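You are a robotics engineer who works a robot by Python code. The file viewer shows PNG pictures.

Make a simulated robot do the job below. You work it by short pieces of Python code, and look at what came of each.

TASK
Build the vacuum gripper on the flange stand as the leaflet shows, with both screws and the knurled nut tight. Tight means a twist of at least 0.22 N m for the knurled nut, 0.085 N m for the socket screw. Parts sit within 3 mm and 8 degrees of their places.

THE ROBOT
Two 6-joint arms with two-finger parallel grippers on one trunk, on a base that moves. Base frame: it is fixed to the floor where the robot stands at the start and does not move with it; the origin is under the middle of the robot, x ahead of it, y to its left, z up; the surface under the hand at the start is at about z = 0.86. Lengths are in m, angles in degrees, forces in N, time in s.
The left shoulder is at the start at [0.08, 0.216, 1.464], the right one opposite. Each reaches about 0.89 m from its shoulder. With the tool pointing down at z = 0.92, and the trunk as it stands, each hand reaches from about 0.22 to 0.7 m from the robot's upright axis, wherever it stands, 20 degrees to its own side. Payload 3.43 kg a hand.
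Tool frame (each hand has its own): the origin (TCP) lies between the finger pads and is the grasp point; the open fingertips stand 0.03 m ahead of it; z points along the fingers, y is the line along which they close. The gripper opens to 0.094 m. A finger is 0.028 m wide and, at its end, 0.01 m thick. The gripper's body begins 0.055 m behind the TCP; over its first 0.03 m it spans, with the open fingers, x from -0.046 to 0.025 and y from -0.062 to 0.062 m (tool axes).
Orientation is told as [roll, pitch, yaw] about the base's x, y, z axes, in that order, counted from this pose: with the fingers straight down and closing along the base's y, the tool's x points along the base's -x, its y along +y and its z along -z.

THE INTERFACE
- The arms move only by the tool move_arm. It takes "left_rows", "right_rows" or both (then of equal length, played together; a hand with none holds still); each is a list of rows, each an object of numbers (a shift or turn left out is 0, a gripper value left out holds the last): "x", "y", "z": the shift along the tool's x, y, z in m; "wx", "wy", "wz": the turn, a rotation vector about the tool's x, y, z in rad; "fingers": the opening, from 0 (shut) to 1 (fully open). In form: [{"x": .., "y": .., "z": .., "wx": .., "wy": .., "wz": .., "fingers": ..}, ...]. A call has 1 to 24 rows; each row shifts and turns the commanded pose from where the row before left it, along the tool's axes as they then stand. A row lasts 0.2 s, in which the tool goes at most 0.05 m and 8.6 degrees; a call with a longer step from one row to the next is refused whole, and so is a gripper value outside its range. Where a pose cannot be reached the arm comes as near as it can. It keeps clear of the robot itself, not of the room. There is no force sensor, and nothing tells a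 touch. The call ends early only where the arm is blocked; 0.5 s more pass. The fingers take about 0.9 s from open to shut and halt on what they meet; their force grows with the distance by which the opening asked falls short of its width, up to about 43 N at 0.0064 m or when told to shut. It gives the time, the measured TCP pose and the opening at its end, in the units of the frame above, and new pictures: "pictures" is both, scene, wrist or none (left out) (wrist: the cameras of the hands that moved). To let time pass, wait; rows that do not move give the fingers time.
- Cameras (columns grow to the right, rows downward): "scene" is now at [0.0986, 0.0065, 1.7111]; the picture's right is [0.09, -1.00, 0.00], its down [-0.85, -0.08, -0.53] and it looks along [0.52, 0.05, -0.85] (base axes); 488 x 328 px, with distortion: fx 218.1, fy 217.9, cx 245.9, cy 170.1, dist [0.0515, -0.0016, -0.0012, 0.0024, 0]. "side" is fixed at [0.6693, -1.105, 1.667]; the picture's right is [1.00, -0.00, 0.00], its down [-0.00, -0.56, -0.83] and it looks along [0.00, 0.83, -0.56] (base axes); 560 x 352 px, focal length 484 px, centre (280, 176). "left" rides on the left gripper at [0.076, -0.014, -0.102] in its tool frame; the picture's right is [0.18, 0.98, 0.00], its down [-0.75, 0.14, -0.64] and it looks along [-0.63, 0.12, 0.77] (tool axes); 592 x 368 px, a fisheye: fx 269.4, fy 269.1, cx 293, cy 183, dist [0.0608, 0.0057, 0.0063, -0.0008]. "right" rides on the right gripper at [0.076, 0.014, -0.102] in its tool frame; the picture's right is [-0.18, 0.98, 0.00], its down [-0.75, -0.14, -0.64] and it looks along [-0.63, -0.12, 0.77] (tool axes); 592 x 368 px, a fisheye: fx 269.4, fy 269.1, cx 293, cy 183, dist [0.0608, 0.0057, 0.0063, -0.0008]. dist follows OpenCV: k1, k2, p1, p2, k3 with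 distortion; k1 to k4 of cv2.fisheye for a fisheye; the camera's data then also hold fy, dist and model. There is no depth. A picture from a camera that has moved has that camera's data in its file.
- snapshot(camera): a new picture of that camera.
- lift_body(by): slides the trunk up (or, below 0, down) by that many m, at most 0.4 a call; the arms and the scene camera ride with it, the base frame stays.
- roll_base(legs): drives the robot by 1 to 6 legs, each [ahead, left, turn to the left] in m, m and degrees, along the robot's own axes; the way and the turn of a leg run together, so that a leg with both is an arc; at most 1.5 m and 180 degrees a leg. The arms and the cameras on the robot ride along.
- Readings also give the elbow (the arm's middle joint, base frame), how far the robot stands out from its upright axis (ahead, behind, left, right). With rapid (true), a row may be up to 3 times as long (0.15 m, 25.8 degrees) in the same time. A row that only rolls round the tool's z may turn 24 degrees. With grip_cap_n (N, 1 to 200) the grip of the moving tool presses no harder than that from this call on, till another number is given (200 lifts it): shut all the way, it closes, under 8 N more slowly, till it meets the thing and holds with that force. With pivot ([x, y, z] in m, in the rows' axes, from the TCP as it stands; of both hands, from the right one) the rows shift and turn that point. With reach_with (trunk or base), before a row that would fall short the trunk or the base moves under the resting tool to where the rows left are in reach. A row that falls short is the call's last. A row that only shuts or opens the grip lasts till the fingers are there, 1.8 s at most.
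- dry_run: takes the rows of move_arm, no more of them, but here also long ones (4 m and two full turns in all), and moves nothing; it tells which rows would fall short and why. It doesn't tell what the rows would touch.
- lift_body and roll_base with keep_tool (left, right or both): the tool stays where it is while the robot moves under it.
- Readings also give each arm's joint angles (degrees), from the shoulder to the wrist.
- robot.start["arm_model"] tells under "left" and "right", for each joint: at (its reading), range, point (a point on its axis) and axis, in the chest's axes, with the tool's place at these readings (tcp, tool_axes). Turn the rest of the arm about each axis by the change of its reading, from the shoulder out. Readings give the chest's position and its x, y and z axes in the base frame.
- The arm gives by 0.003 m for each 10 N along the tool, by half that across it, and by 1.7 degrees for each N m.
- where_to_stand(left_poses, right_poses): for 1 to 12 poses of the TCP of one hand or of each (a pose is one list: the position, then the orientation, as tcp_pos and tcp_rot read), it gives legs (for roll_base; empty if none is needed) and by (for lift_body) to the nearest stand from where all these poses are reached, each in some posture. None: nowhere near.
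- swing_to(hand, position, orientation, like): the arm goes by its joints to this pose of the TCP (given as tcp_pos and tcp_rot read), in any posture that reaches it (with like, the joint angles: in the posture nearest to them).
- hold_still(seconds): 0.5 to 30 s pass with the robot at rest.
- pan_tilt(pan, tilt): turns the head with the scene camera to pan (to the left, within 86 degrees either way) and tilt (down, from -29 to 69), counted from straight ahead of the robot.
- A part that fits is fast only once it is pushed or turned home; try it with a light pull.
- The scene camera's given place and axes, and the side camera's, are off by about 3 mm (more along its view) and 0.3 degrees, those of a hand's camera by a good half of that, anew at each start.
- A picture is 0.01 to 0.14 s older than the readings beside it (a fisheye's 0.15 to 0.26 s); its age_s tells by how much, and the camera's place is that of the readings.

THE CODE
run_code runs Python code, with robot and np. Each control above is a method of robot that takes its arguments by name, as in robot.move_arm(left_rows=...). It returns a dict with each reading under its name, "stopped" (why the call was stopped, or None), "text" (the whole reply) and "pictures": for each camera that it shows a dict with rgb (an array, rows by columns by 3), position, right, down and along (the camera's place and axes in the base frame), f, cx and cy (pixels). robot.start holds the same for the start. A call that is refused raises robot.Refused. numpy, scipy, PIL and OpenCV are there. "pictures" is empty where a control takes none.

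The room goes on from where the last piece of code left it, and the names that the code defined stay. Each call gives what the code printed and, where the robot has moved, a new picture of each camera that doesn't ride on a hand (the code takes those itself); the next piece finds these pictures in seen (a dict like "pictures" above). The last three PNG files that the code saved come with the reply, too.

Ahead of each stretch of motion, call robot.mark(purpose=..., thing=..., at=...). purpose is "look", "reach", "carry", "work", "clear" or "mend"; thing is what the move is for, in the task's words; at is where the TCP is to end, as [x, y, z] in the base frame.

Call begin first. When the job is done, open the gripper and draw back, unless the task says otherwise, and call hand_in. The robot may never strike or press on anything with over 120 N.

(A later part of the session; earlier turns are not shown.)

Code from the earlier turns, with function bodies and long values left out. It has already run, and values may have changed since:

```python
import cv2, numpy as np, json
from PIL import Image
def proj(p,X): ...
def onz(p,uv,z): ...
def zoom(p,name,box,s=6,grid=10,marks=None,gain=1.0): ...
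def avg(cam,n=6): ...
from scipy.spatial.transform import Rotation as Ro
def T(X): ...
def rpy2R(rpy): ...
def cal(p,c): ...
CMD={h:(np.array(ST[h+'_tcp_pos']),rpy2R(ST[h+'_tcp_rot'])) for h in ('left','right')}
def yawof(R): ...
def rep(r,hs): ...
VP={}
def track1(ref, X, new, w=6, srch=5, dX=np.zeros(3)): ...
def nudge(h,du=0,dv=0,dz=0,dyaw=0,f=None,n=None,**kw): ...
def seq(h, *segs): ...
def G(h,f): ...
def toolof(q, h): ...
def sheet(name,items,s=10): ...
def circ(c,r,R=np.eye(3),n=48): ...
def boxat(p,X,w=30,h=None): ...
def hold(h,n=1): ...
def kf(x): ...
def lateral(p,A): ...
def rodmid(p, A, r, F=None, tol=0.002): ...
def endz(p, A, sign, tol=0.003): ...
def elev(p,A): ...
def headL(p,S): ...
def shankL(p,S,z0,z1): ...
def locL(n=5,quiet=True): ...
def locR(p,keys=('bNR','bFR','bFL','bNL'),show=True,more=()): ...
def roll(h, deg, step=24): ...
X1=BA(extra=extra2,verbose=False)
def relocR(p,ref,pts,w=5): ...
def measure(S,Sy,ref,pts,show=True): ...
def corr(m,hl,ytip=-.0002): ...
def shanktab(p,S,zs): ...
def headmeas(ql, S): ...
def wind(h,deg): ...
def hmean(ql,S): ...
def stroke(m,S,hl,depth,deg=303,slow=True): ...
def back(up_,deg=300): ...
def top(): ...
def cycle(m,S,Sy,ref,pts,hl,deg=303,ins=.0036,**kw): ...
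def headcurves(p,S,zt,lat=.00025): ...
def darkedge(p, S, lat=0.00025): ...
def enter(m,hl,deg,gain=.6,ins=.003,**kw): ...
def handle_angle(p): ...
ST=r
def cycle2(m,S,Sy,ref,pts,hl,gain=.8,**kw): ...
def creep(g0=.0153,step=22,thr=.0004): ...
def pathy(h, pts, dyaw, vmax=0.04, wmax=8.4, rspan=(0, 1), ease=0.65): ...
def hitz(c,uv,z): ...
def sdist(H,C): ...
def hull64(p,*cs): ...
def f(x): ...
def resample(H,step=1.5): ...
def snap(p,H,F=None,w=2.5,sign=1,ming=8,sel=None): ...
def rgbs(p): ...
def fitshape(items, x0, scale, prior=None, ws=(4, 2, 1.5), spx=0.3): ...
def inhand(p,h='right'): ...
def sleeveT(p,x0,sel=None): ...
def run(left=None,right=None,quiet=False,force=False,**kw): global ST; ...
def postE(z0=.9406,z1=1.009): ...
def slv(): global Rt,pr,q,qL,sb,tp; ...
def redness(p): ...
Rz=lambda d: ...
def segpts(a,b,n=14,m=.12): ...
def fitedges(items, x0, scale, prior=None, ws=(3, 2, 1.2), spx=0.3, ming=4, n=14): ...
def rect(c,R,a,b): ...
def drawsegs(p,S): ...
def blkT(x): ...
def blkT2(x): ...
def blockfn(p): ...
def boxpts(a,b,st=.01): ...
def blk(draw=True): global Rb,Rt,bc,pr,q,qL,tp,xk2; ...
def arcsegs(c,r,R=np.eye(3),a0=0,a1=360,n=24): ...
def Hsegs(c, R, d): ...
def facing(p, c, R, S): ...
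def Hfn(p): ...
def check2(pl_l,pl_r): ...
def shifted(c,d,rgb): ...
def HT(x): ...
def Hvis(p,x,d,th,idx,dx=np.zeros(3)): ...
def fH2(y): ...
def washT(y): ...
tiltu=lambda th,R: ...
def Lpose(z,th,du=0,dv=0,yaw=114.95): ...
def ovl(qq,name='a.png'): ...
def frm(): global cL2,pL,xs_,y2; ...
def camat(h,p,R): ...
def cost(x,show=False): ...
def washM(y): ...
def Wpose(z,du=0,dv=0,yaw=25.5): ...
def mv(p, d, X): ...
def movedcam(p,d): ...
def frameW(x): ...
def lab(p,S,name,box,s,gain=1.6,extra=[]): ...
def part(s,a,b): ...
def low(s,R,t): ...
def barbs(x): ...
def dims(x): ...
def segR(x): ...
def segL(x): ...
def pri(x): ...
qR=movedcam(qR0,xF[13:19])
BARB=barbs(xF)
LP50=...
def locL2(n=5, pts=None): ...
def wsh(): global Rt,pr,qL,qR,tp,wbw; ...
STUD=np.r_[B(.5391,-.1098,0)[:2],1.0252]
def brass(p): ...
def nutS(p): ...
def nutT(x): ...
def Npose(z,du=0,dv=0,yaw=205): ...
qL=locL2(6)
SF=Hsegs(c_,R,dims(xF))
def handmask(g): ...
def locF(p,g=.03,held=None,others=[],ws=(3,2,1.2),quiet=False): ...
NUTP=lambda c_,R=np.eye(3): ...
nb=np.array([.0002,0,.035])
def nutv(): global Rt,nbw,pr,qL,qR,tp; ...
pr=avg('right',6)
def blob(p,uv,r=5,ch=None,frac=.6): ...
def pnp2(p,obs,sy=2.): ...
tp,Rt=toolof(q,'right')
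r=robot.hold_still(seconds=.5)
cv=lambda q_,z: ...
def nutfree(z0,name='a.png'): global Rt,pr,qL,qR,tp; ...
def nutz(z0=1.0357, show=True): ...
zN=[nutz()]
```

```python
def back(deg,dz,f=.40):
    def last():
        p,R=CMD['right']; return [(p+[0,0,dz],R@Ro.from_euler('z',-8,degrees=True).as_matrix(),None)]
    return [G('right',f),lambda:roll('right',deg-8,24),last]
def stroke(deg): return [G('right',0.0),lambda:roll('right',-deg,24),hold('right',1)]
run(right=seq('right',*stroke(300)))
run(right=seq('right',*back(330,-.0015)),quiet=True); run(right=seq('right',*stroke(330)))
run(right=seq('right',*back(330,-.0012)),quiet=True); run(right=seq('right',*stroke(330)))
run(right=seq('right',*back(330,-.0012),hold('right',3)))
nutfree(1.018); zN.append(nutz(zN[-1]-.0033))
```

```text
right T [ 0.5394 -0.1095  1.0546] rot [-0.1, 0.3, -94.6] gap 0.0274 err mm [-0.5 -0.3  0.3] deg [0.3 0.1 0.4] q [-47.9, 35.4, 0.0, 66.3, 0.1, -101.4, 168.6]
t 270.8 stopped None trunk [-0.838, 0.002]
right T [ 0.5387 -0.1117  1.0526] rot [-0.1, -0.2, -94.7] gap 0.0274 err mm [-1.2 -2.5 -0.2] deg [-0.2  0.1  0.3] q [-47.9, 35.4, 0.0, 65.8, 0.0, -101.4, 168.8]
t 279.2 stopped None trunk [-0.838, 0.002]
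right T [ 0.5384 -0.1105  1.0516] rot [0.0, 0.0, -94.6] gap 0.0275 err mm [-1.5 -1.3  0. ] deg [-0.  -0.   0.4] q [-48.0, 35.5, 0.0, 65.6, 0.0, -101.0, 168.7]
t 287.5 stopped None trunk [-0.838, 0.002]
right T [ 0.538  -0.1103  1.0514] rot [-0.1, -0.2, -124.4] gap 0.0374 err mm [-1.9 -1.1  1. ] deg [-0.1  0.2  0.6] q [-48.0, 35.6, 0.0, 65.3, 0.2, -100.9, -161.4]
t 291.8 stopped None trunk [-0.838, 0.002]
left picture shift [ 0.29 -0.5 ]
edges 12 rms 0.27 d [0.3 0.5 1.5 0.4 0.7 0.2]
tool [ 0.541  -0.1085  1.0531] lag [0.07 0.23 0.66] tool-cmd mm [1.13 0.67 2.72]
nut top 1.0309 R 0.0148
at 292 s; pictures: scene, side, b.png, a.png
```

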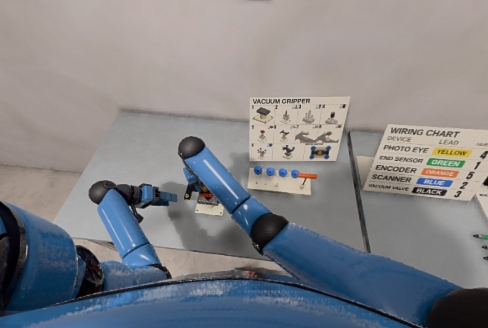

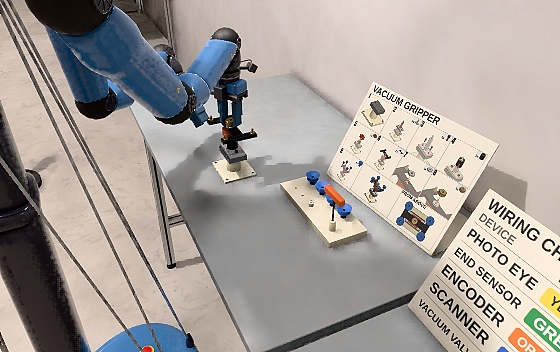

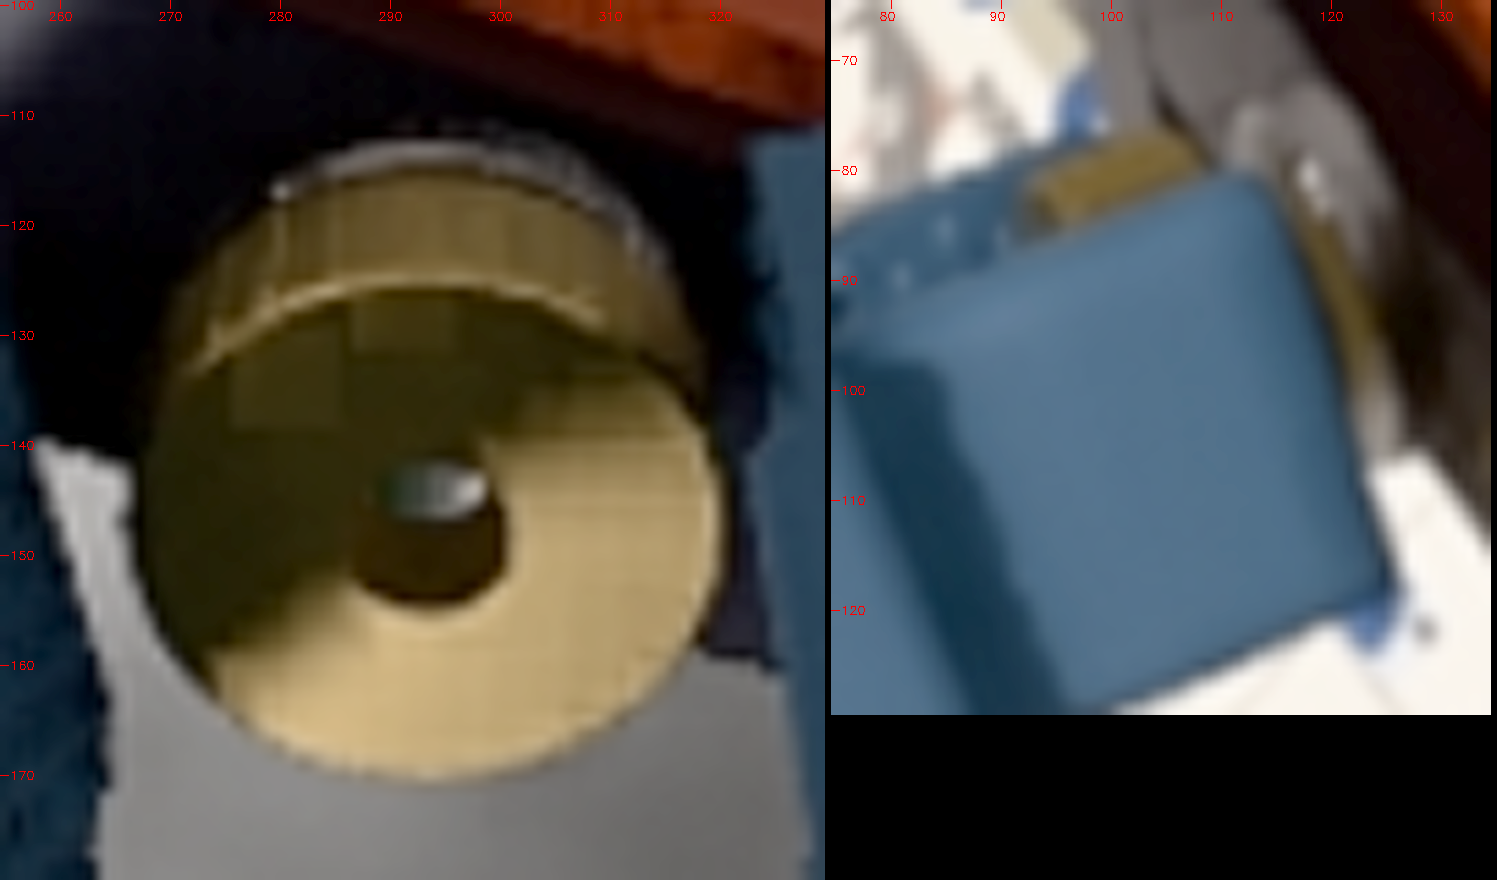

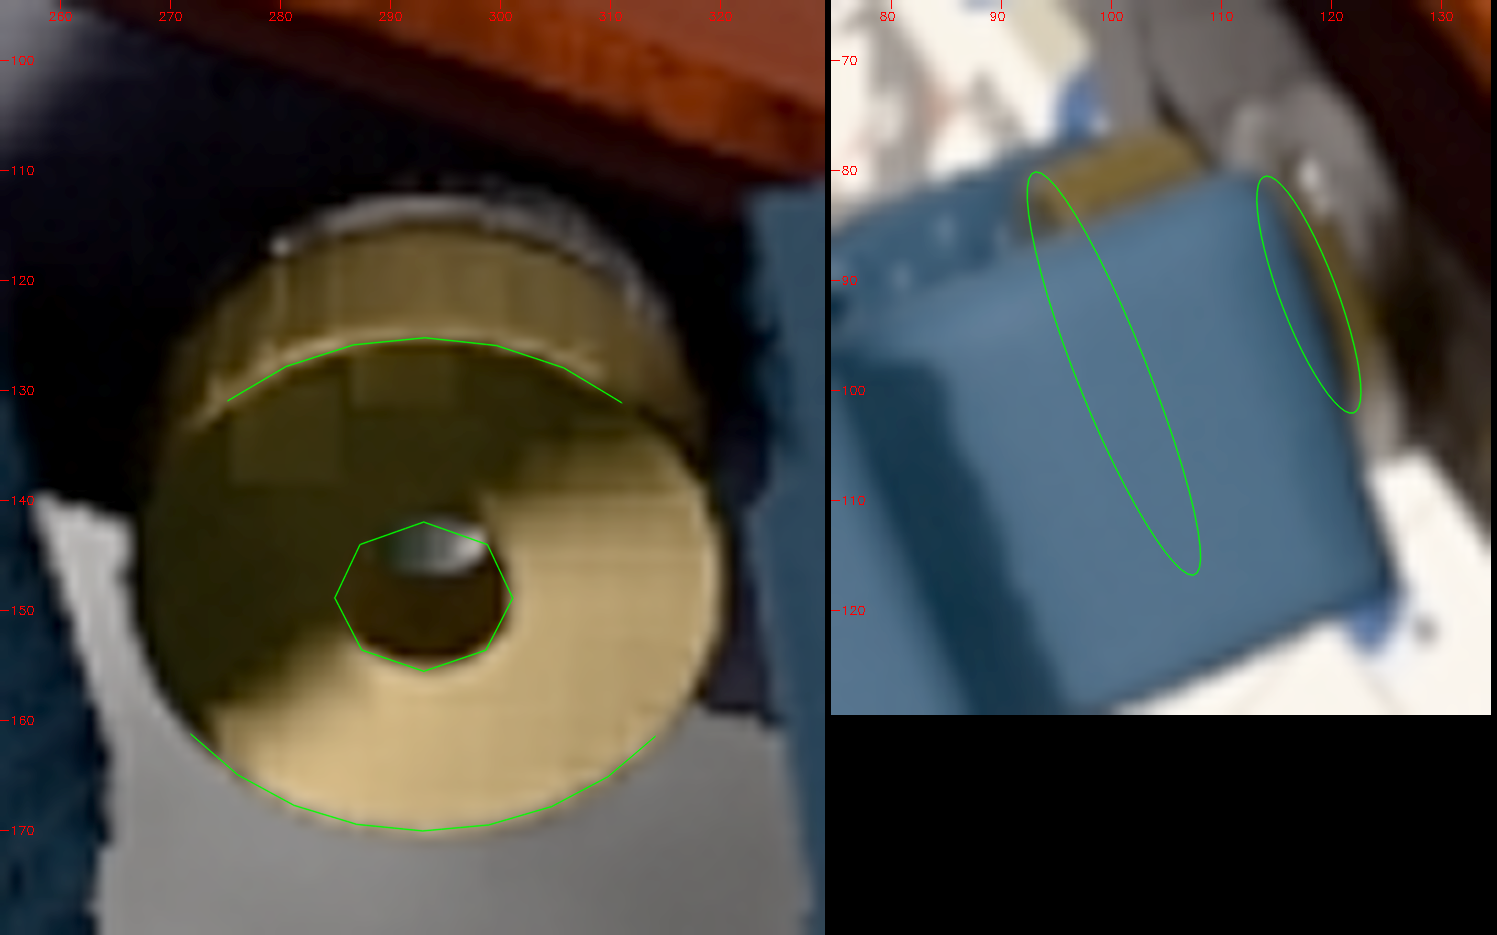

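```python
run(right=seq('right',*stroke(330),hold('right',1)))
pr=avg('right',4); qL=locL2(4); zoom(qL,'c.png',(85,65,140,125),12,gain=1.4)
```

```text
right T [ 0.5385 -0.1114  1.0506] rot [-0.1, 0.2, -94.3] gap 0.0296 err mm [-1.4 -2.2  0.2] deg [0.2 0.1 0.7] q [-47.9, 35.2, 0.0, 65.9, 0.1, -100.9, 168.4]
t 296.4 stopped None trunk [-0.838, 0.002]
left picture shift [ 0.36 -0.43]
at 296 s; pictures: scene, side, c.png
```

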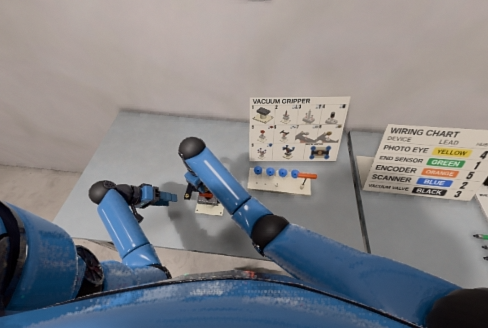

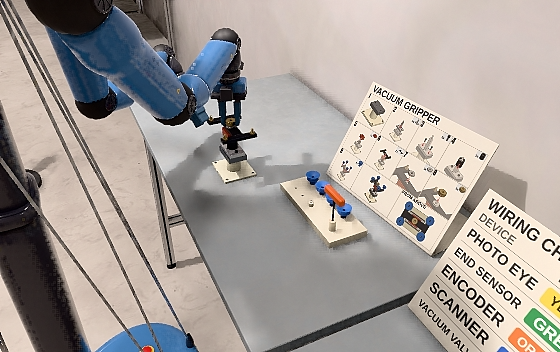

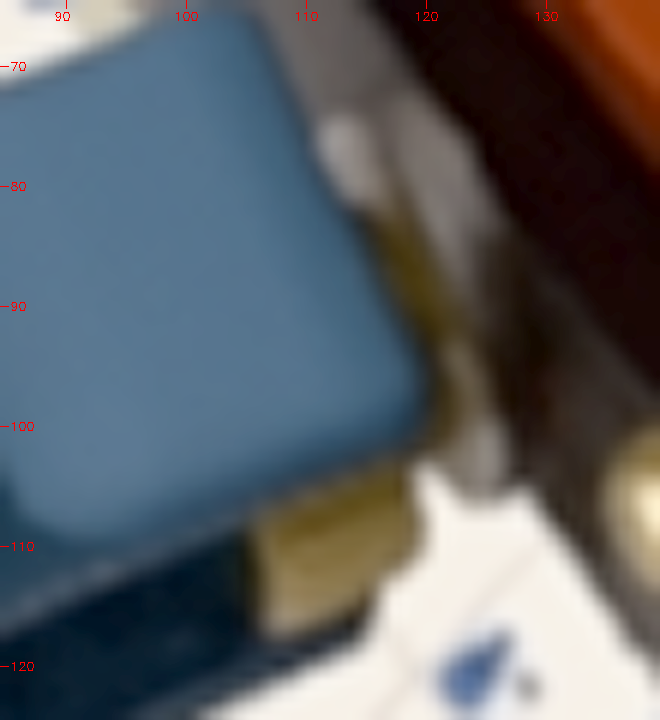

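```python
pr=avg('right',8); qL=locL2(6); qR=locF(pr,.03,NUTP(nb)); tp,Rt=toolof(qR,'right'); print(T(tp))
z_=nutz(1.030)
sheet('b.png',[(qR,np.array([255,100,330,180]),[proj(qR,circ(STUD,.00327)),proj(qR,circ(np.r_[STUD[:2],1.0148],.014))],1.8),(qL,np.array([85,65,140,125]),[proj(qL,circ(np.r_[STUD[:2],z],r)) for z,r in ((1.0301,.015),(1.0148,.014))],1.4)],11)
```

```text
left picture shift [ 0.36 -0.44]
edges 13 rms 0.17 d [-0.6  0.6  2.1 -0.7  0.1  6. ]
[ 0.5388 -0.1103  1.0517]
nut top 1.0318 R 0.0144
at 296 s; pictures: a.png, b.png
```

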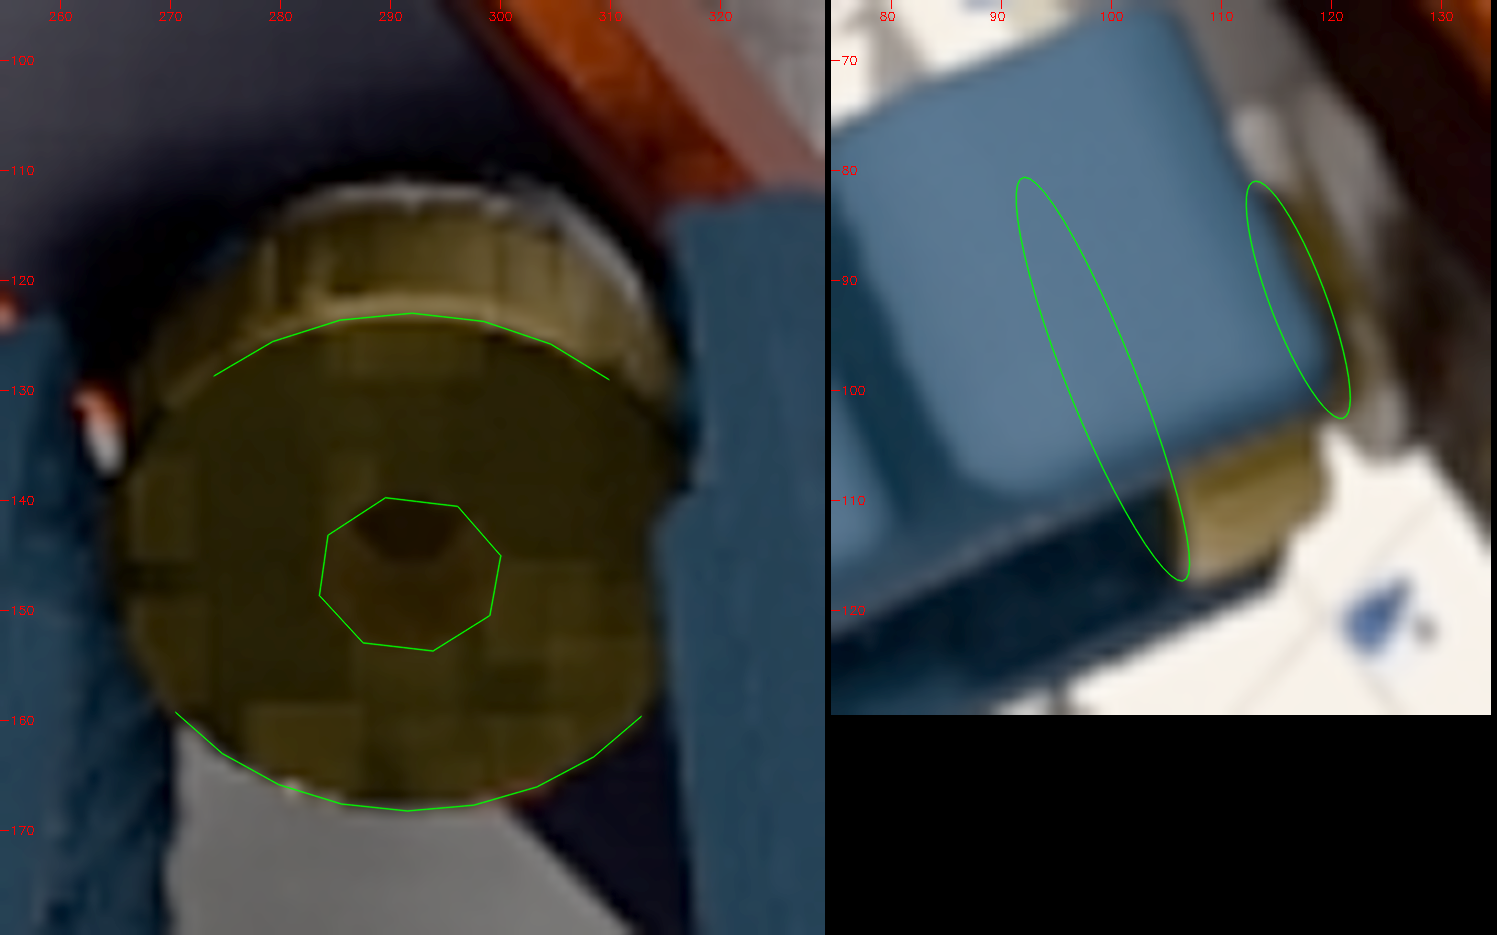

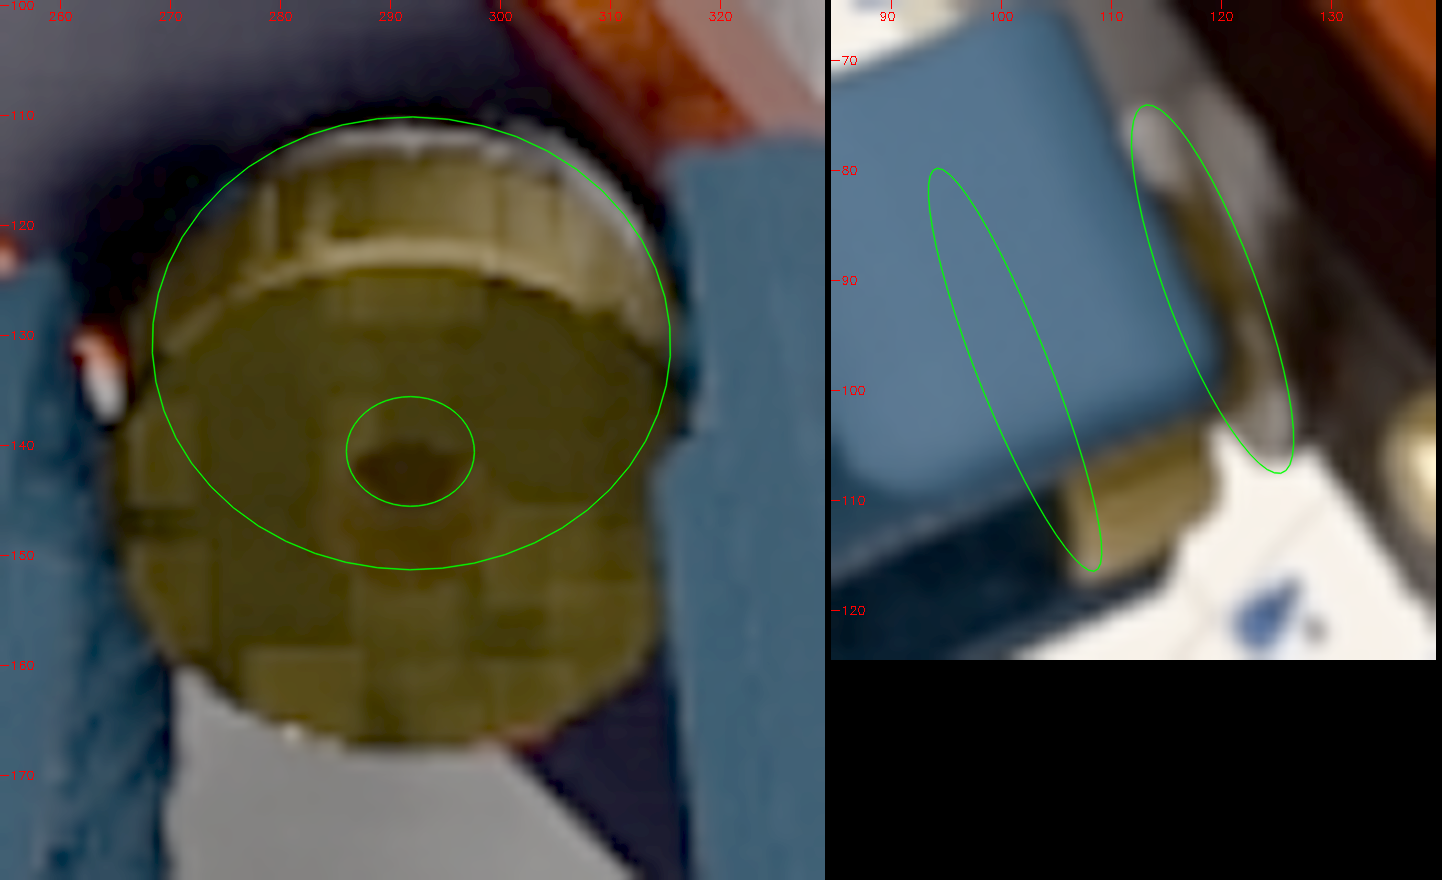

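```python
run(right=seq('right',*back(250,-.0003),hold('right',3)))
nutfree(1.0155); zN.append(nutz(1.0305))
sheet('c.png',[(qL,np.array([85,65,140,125]),[proj(qL,circ(np.r_[STUD[:2],z],r)) for z,r in ((1.0305,.015),(1.0148,.0095))],1.4),(qL,np.array([85,65,140,125]),[],1.4)],13)
```

```text
right T [ 0.5384 -0.1093  1.051 ] rot [0.3, -0.1, 155.6] gap 0.0376 err mm [-1.5 -0.1  0.9] deg [-0.2  0.2  0.6] q [-48.0, 35.8, 0.0, 64.9, 0.1, -100.9, -81.4]
t 300.2 stopped None trunk [-0.838, 0.002]
left picture shift [ 0.37 -0.44]
edges 14 rms 0.35 d [0.7 0.3 0.2 8.9 0.9 2.1]
tool [ 0.5393 -0.1101  1.0523] lag [0.27 0.13 0.85] tool-cmd mm [-0.61 -0.88  2.18]
nut top 1.0311 R 0.0147
at 300 s; pictures: scene, side, b.png, a.png, c.png
```

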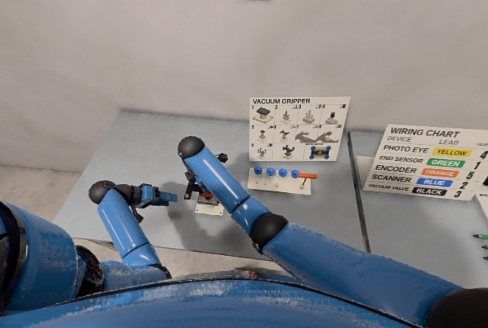

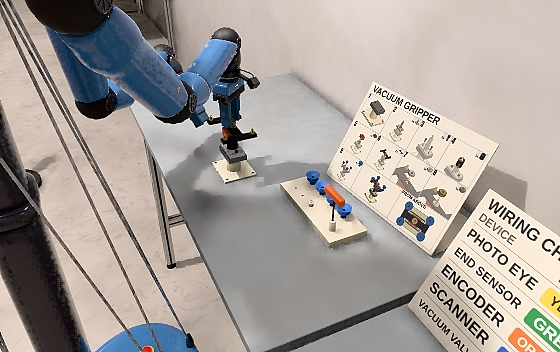

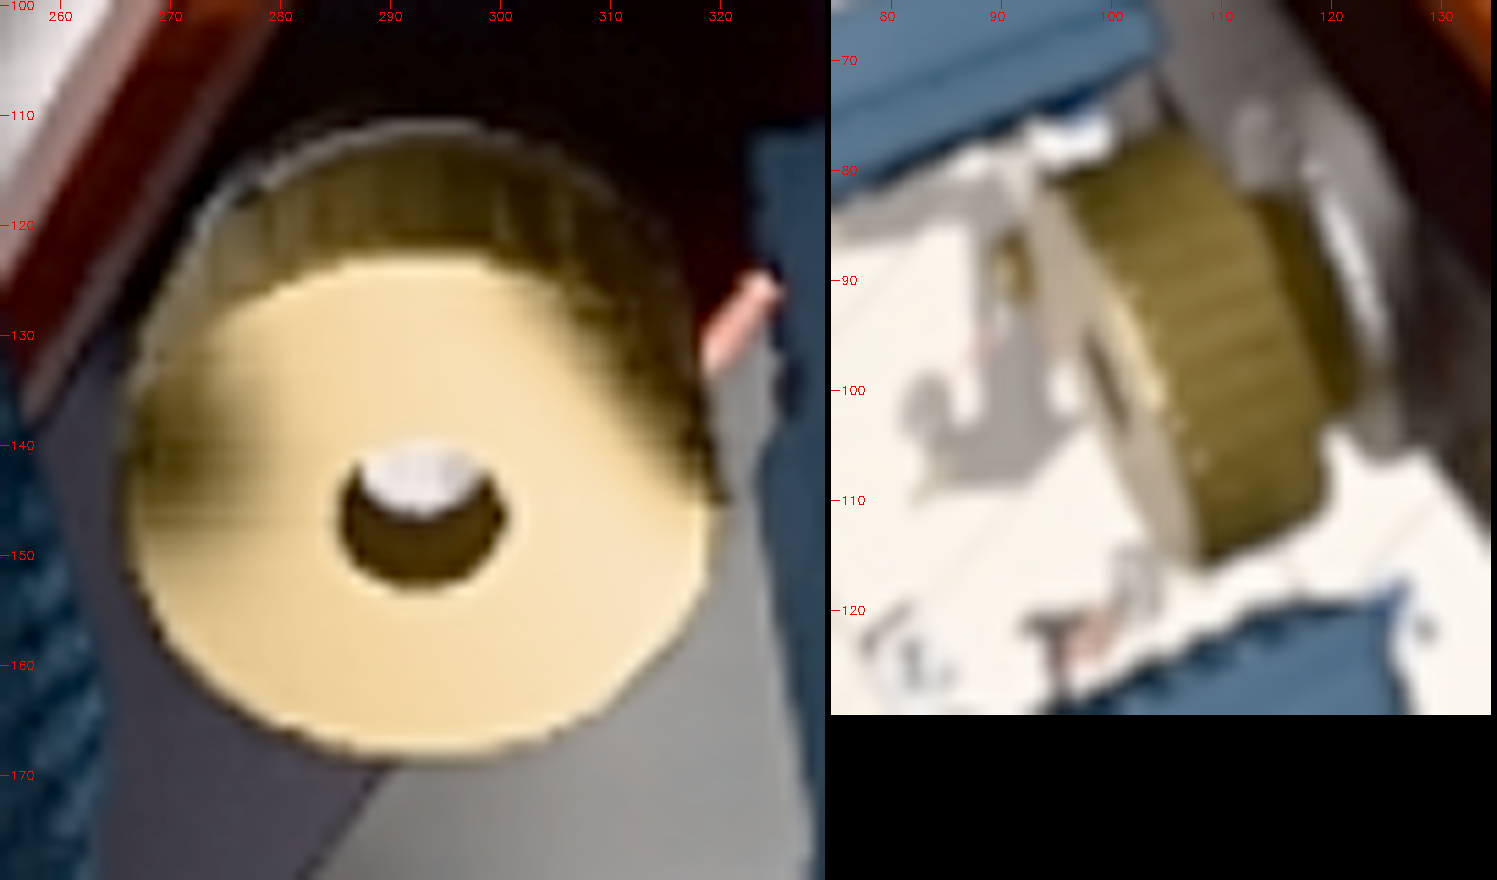

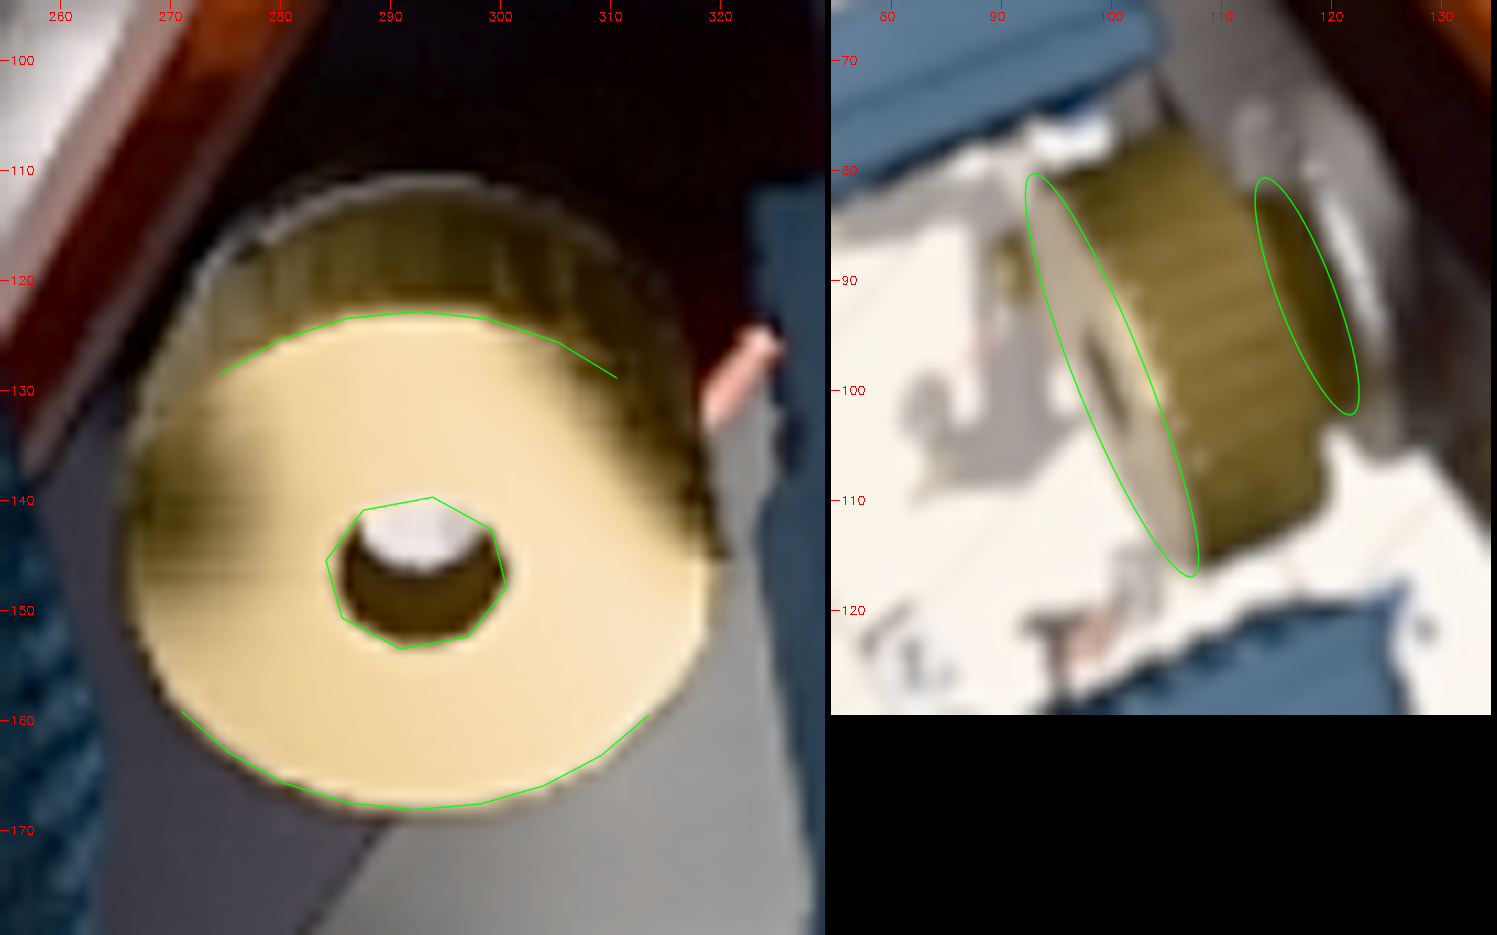

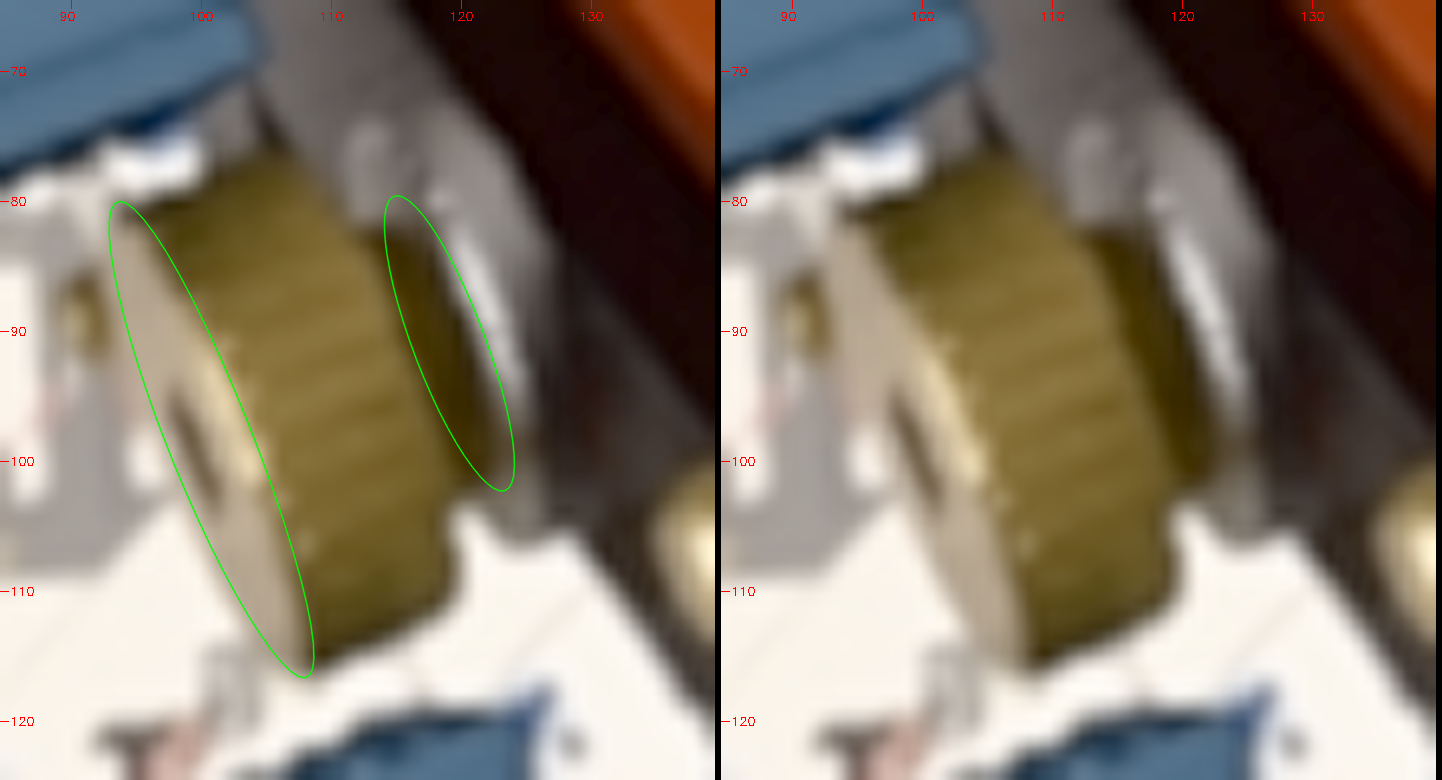

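```python
VP['left65']=qL; VP['right65']=qR
def refpts(q):
    c=[BARB[k] for k in BARB]+[s[0] for s in SF[:12]]+[X1[k] for k in ('bNR','bNL','bFR','bFL','ch1','ch2','ch3','ch4','trayNL','trayNR')]
    m=cv2.dilate(handmask(.032),np.ones((25,25),np.uint8)); out=[]
    for X_ in c:
        u,v=np.round(proj(q,X_[None])[0]).astype(int)
        if 12<u<580 and 12<v<355 and not m[v,u] and np.hypot(u-292,v-140)>45: out.append(X_)
    return out
TQ=[]
def tq():
    global pr,qR,qL
    pr=avg('right',5); qR=locF(pr,.029,NUTP(nb),quiet=True); tp,Rt=toolof(qR,'right')
    e=Ro.from_matrix(Rt@CMD['right'][1].T).as_rotvec(degrees=True)[2]; e2=Ro.from_matrix(rpy2R(ST['right_tcp_rot'])@CMD['right'][1].T).as_rotvec(degrees=True)[2]
    e3=Ro.from_matrix(toolof(cal(pr,'right'),'right')[1]@CMD['right'][1].T).as_rotvec(degrees=True)[2]
    qL=locL2(4); uv,sc=track1(VP['left65'],np.r_[STUD[:2],1.0311],qL,4,2)
    TQ.append((yawof(CMD['right'][1]),e,e2,ST['right_finger_gap'])); print('yaw %.0f lag picture %.2f camera data %.2f reading %.2f gap %.4f j7 %.1f tool'%(TQ[-1][0],e,e3,e2,TQ[-1][3],ST['right_joint angles'][6]),T(tp))
run(right=seq('right',G('right',0.0),lambda:roll('right',-10,10),hold('right',3)),grip_cap_n=22,quiet=True); tq()
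run(right=seq('right',lambda:roll('right',-12,12),hold('right',3)),quiet=True); tq()
```

```text
left picture shift [ 0.53 -0.13]
yaw 145 lag picture 1.15 camera data 1.06 reading 0.80 gap 0.0271 j7 -71.8 tool [ 0.5394 -0.1104  1.0522]
left picture shift [ 0.25 -0.31]
yaw 133 lag picture 1.51 camera data 1.00 reading 0.90 gap 0.0271 j7 -59.8 tool [ 0.5392 -0.1103  1.0514]
at 303 s; pictures: scene, side
```

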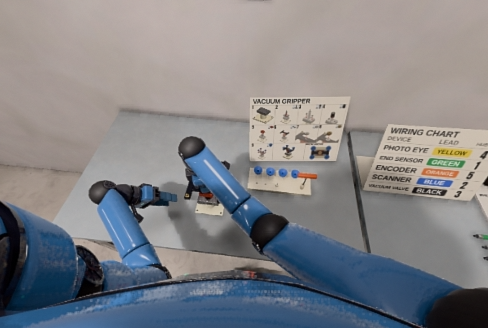

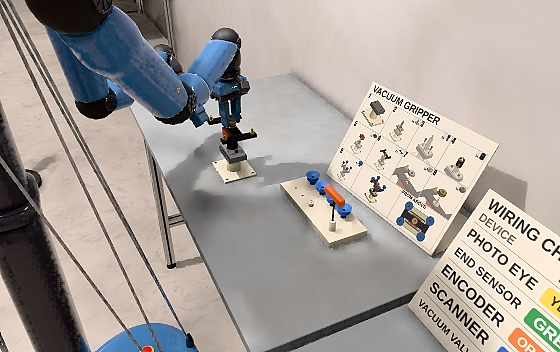

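```python
VP['right66']=cal(pr,'right')
run(right=seq('right',lambda:roll('right',-14,14),hold('right',3)),quiet=True); tq()
q0=cal(pr,'right')
lab(q0,SF[:12],'a.png',(100,0,480,230),4,extra=[proj(q0,b[None]) for b in BARB.values()]+[proj(q0,X1[k][None]) for k in ('bNR','bNL','bFR','bFL','cNR','cNL','cFR','cFL')])
o=dict(VP['left50']); o['rgb']=qL['rgb']; o2=dict(VP['left50']); o2['rgb']=VP['left65']['rgb']
for Xk in LP50+[onz(o,np.array(uv),z)[0] for uv,z in (((176,48),.945),((213,85),.945),((146,42),.977),((253,62),.93))]:
    uv,sc=track1(o2,Xk,o,5,3); print(T(Xk),np.round(uv-proj(o,Xk[None])[0],2),round(sc,2))
```

```text
left picture shift [ 0.35 -0.26]
yaw 119 lag picture 1.40 camera data 1.00 reading 0.90 gap 0.0271 j7 -45.9 tool [ 0.5389 -0.1102  1.0489]
[ 0.5006 -0.0471  1.0249] [0.24 0.66] 0.99
[ 0.4988 -0.1724  1.0245] [ 0.14 -0.22] 0.97
[ 0.5799 -0.0483  1.0247] [-0.24 -0.26] 0.99
[ 0.498  -0.057   0.8705] [-0.19  0.07] 0.99
[ 0.5797 -0.058   0.8705] [-0.16 -0.  ] 0.99
[ 0.4889 -0.058   1.0107] [0.29 0.77] 1.0
[ 0.4892 -0.0366  1.0108] [0.09 0.96] 0.87
[ 0.5915 -0.0381  1.0104] [-0.35 -0.13] 1.0
[ 0.5371 -0.1386  0.945 ] [-0.11 -0.03] 1.0
[ 0.538  -0.0767  0.945 ] [-0.51 -0.03] 0.96
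[ 0.52   -0.1359  0.977 ] [ 0.02 -0.15] 1.0
[ 0.5032 -0.0536  0.93  ] [-0.33  0.  ] 1.0
at 304 s; pictures: scene, side, a.png
```

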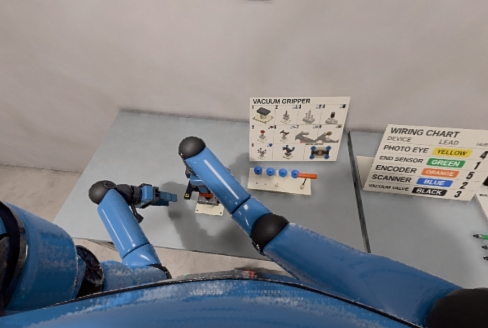

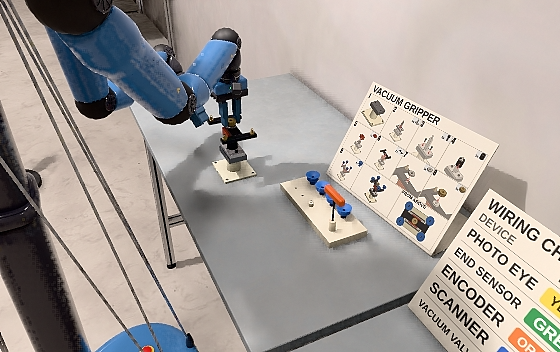

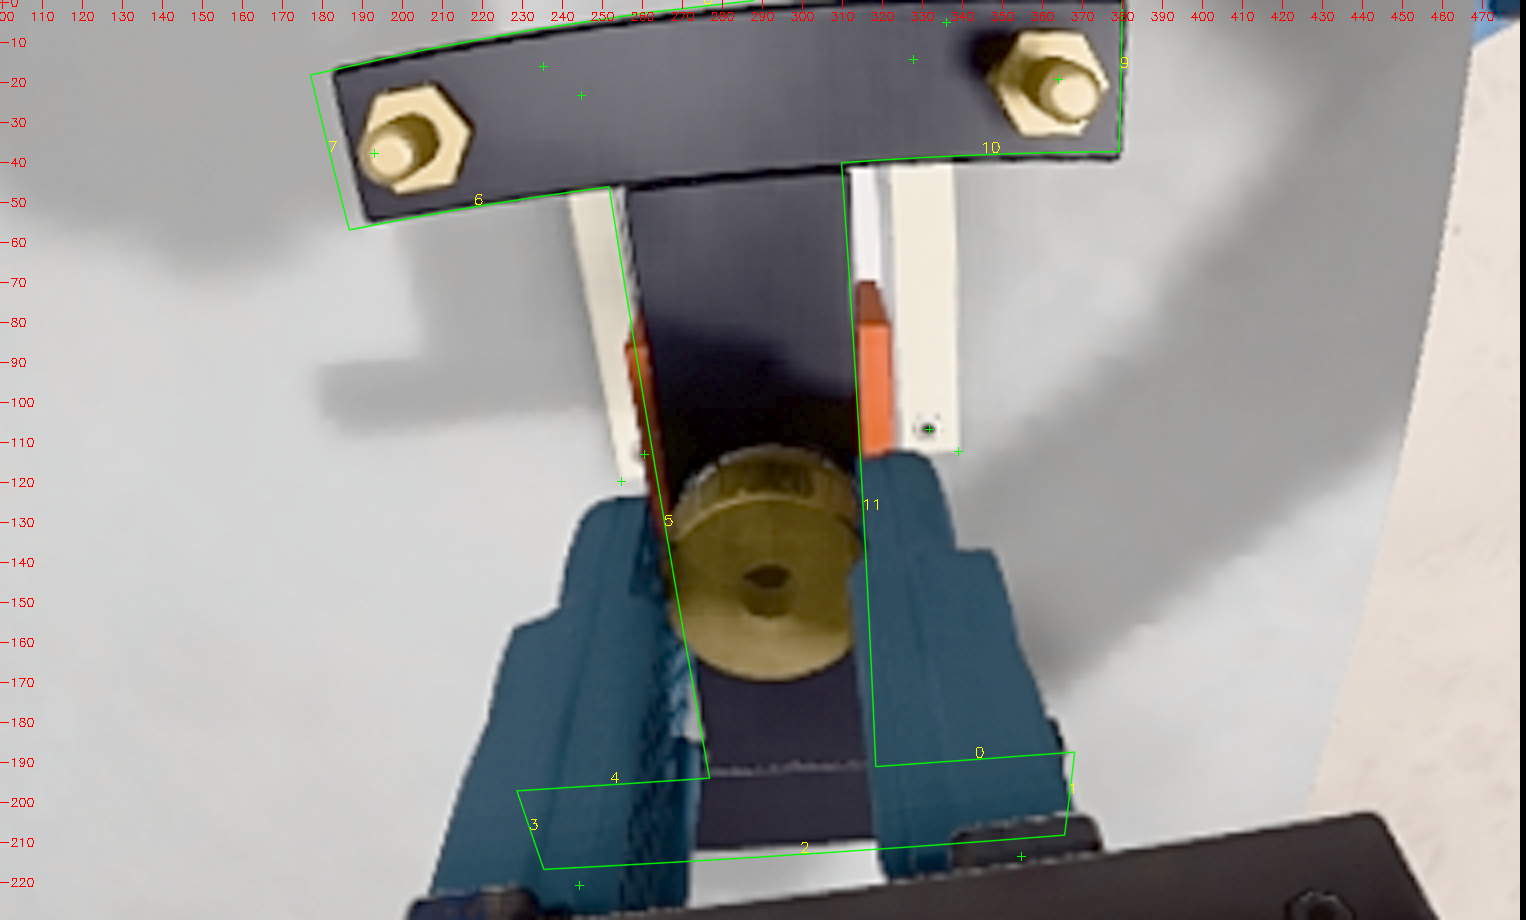

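```python
for i in range(4):
    run(right=seq('right',lambda:roll('right',-20,20),hold('right',2)),quiet=True); tq()
    if TQ[-1][2]>1.25 or TQ[-1][3]>.0279: break
```

```text
left picture shift [ 0.37 -0.46]
yaw 99 lag picture 3.06 camera data 1.27 reading 1.20 gap 0.0271 j7 -26.1 tool [ 0.5391 -0.1104  1.051 ]
left picture shift [ 0.49 -0.38]
yaw 79 lag picture 2.36 camera data 0.99 reading 0.90 gap 0.0277 j7 -5.8 tool [ 0.5386 -0.1106  1.0525]
left picture shift [ 0.36 -0.38]
yaw 59 lag picture 2.08 camera data 0.89 reading 0.80 gap 0.0293 j7 14.3 tool [ 0.5365 -0.1106  1.0527]
at 307 s; pictures: scene, side
```

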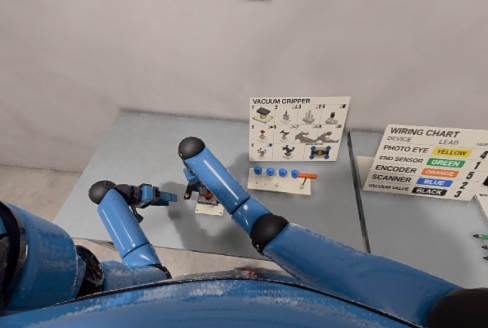

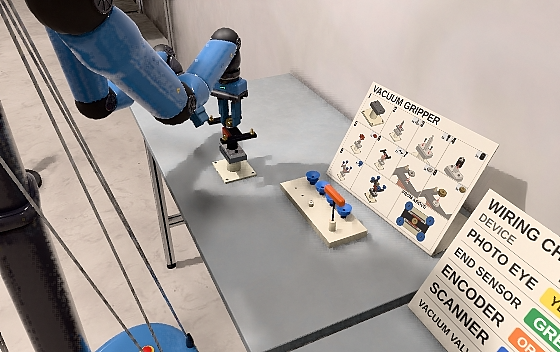

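```python
for i in range(6):
    run(right=seq('right',lambda:roll('right',-20 if i==0 else -12,20),hold('right',2)),quiet=True,grip_cap_n=40); tq()
    if TQ[-1][2]>1.5 or (i>1 and TQ[-1][3]>TQ[-2][3]+.0005): break
```

```text
left picture shift [ 0.45 -0.4 ]
yaw 39 lag picture 1.64 camera data 0.53 reading 0.40 gap 0.0267 j7 34.7 tool [ 0.5379 -0.1103  1.0526]
left picture shift [ 0.53 -0.23]
yaw 27 lag picture 3.20 camera data 1.88 reading 1.80 gap 0.0278 j7 45.4 tool [ 0.537  -0.11    1.0525]
at 308 s; pictures: scene, side
```

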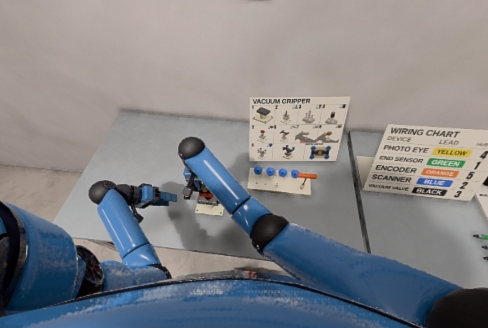

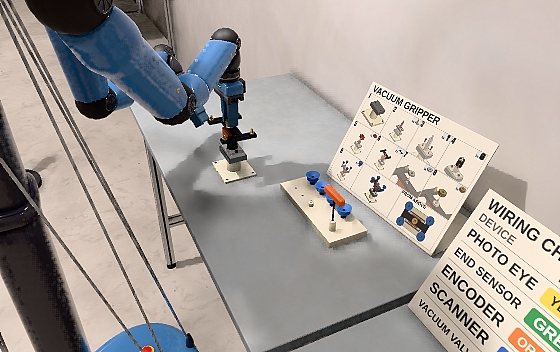

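```python
C1=X1['cup1']; print([T(X1[k]).round(4).tolist() for k in ('cup1','cup2','cup3','cup4','ch1','ch2','ch3','ch4')])
ps=cal(avg('side',8),'side')
items=[(VP['right46'],'cup1',38),(VP['right50'],'cup1',22),(VP['left9'],'cup2',22),(ps,'cup4',14)]
ims=[]
for p,k,w_ in items:
    sheet('a.png',[(p,boxat(p,X1[k]-[0,0,.012],w_),[],1.5)],int(round(380/w_/2*1.0))*1+1); ims.append(np.array(Image.open('a.png')))
H_=max(i.shape[0] for i in ims); Image.fromarray(np.hstack([np.pad(i,((0,H_-i.shape[0]),(0,0),(0,0))) for i in ims])).save('a.png')
zoom(VP['right40'],'b.png',(10,130,60,175),18,gain=1.2)
zoom(VP['left9'],'c.png',(10,5,80,90),12,gain=1.5)
```

```text
[[0.7055, -0.3012, 0.9096], [0.7045, -0.3568, 0.9097], [0.7026, -0.4118, 0.9089], [0.7034, -0.4692, 0.9085], [0.7052, -0.3008, 0.9017], [0.7044, -0.3569, 0.9018], [0.7034, -0.4123, 0.9025], [0.7033, -0.469, 0.9019]]
at 308 s; pictures: a.png, b.png, c.png
```

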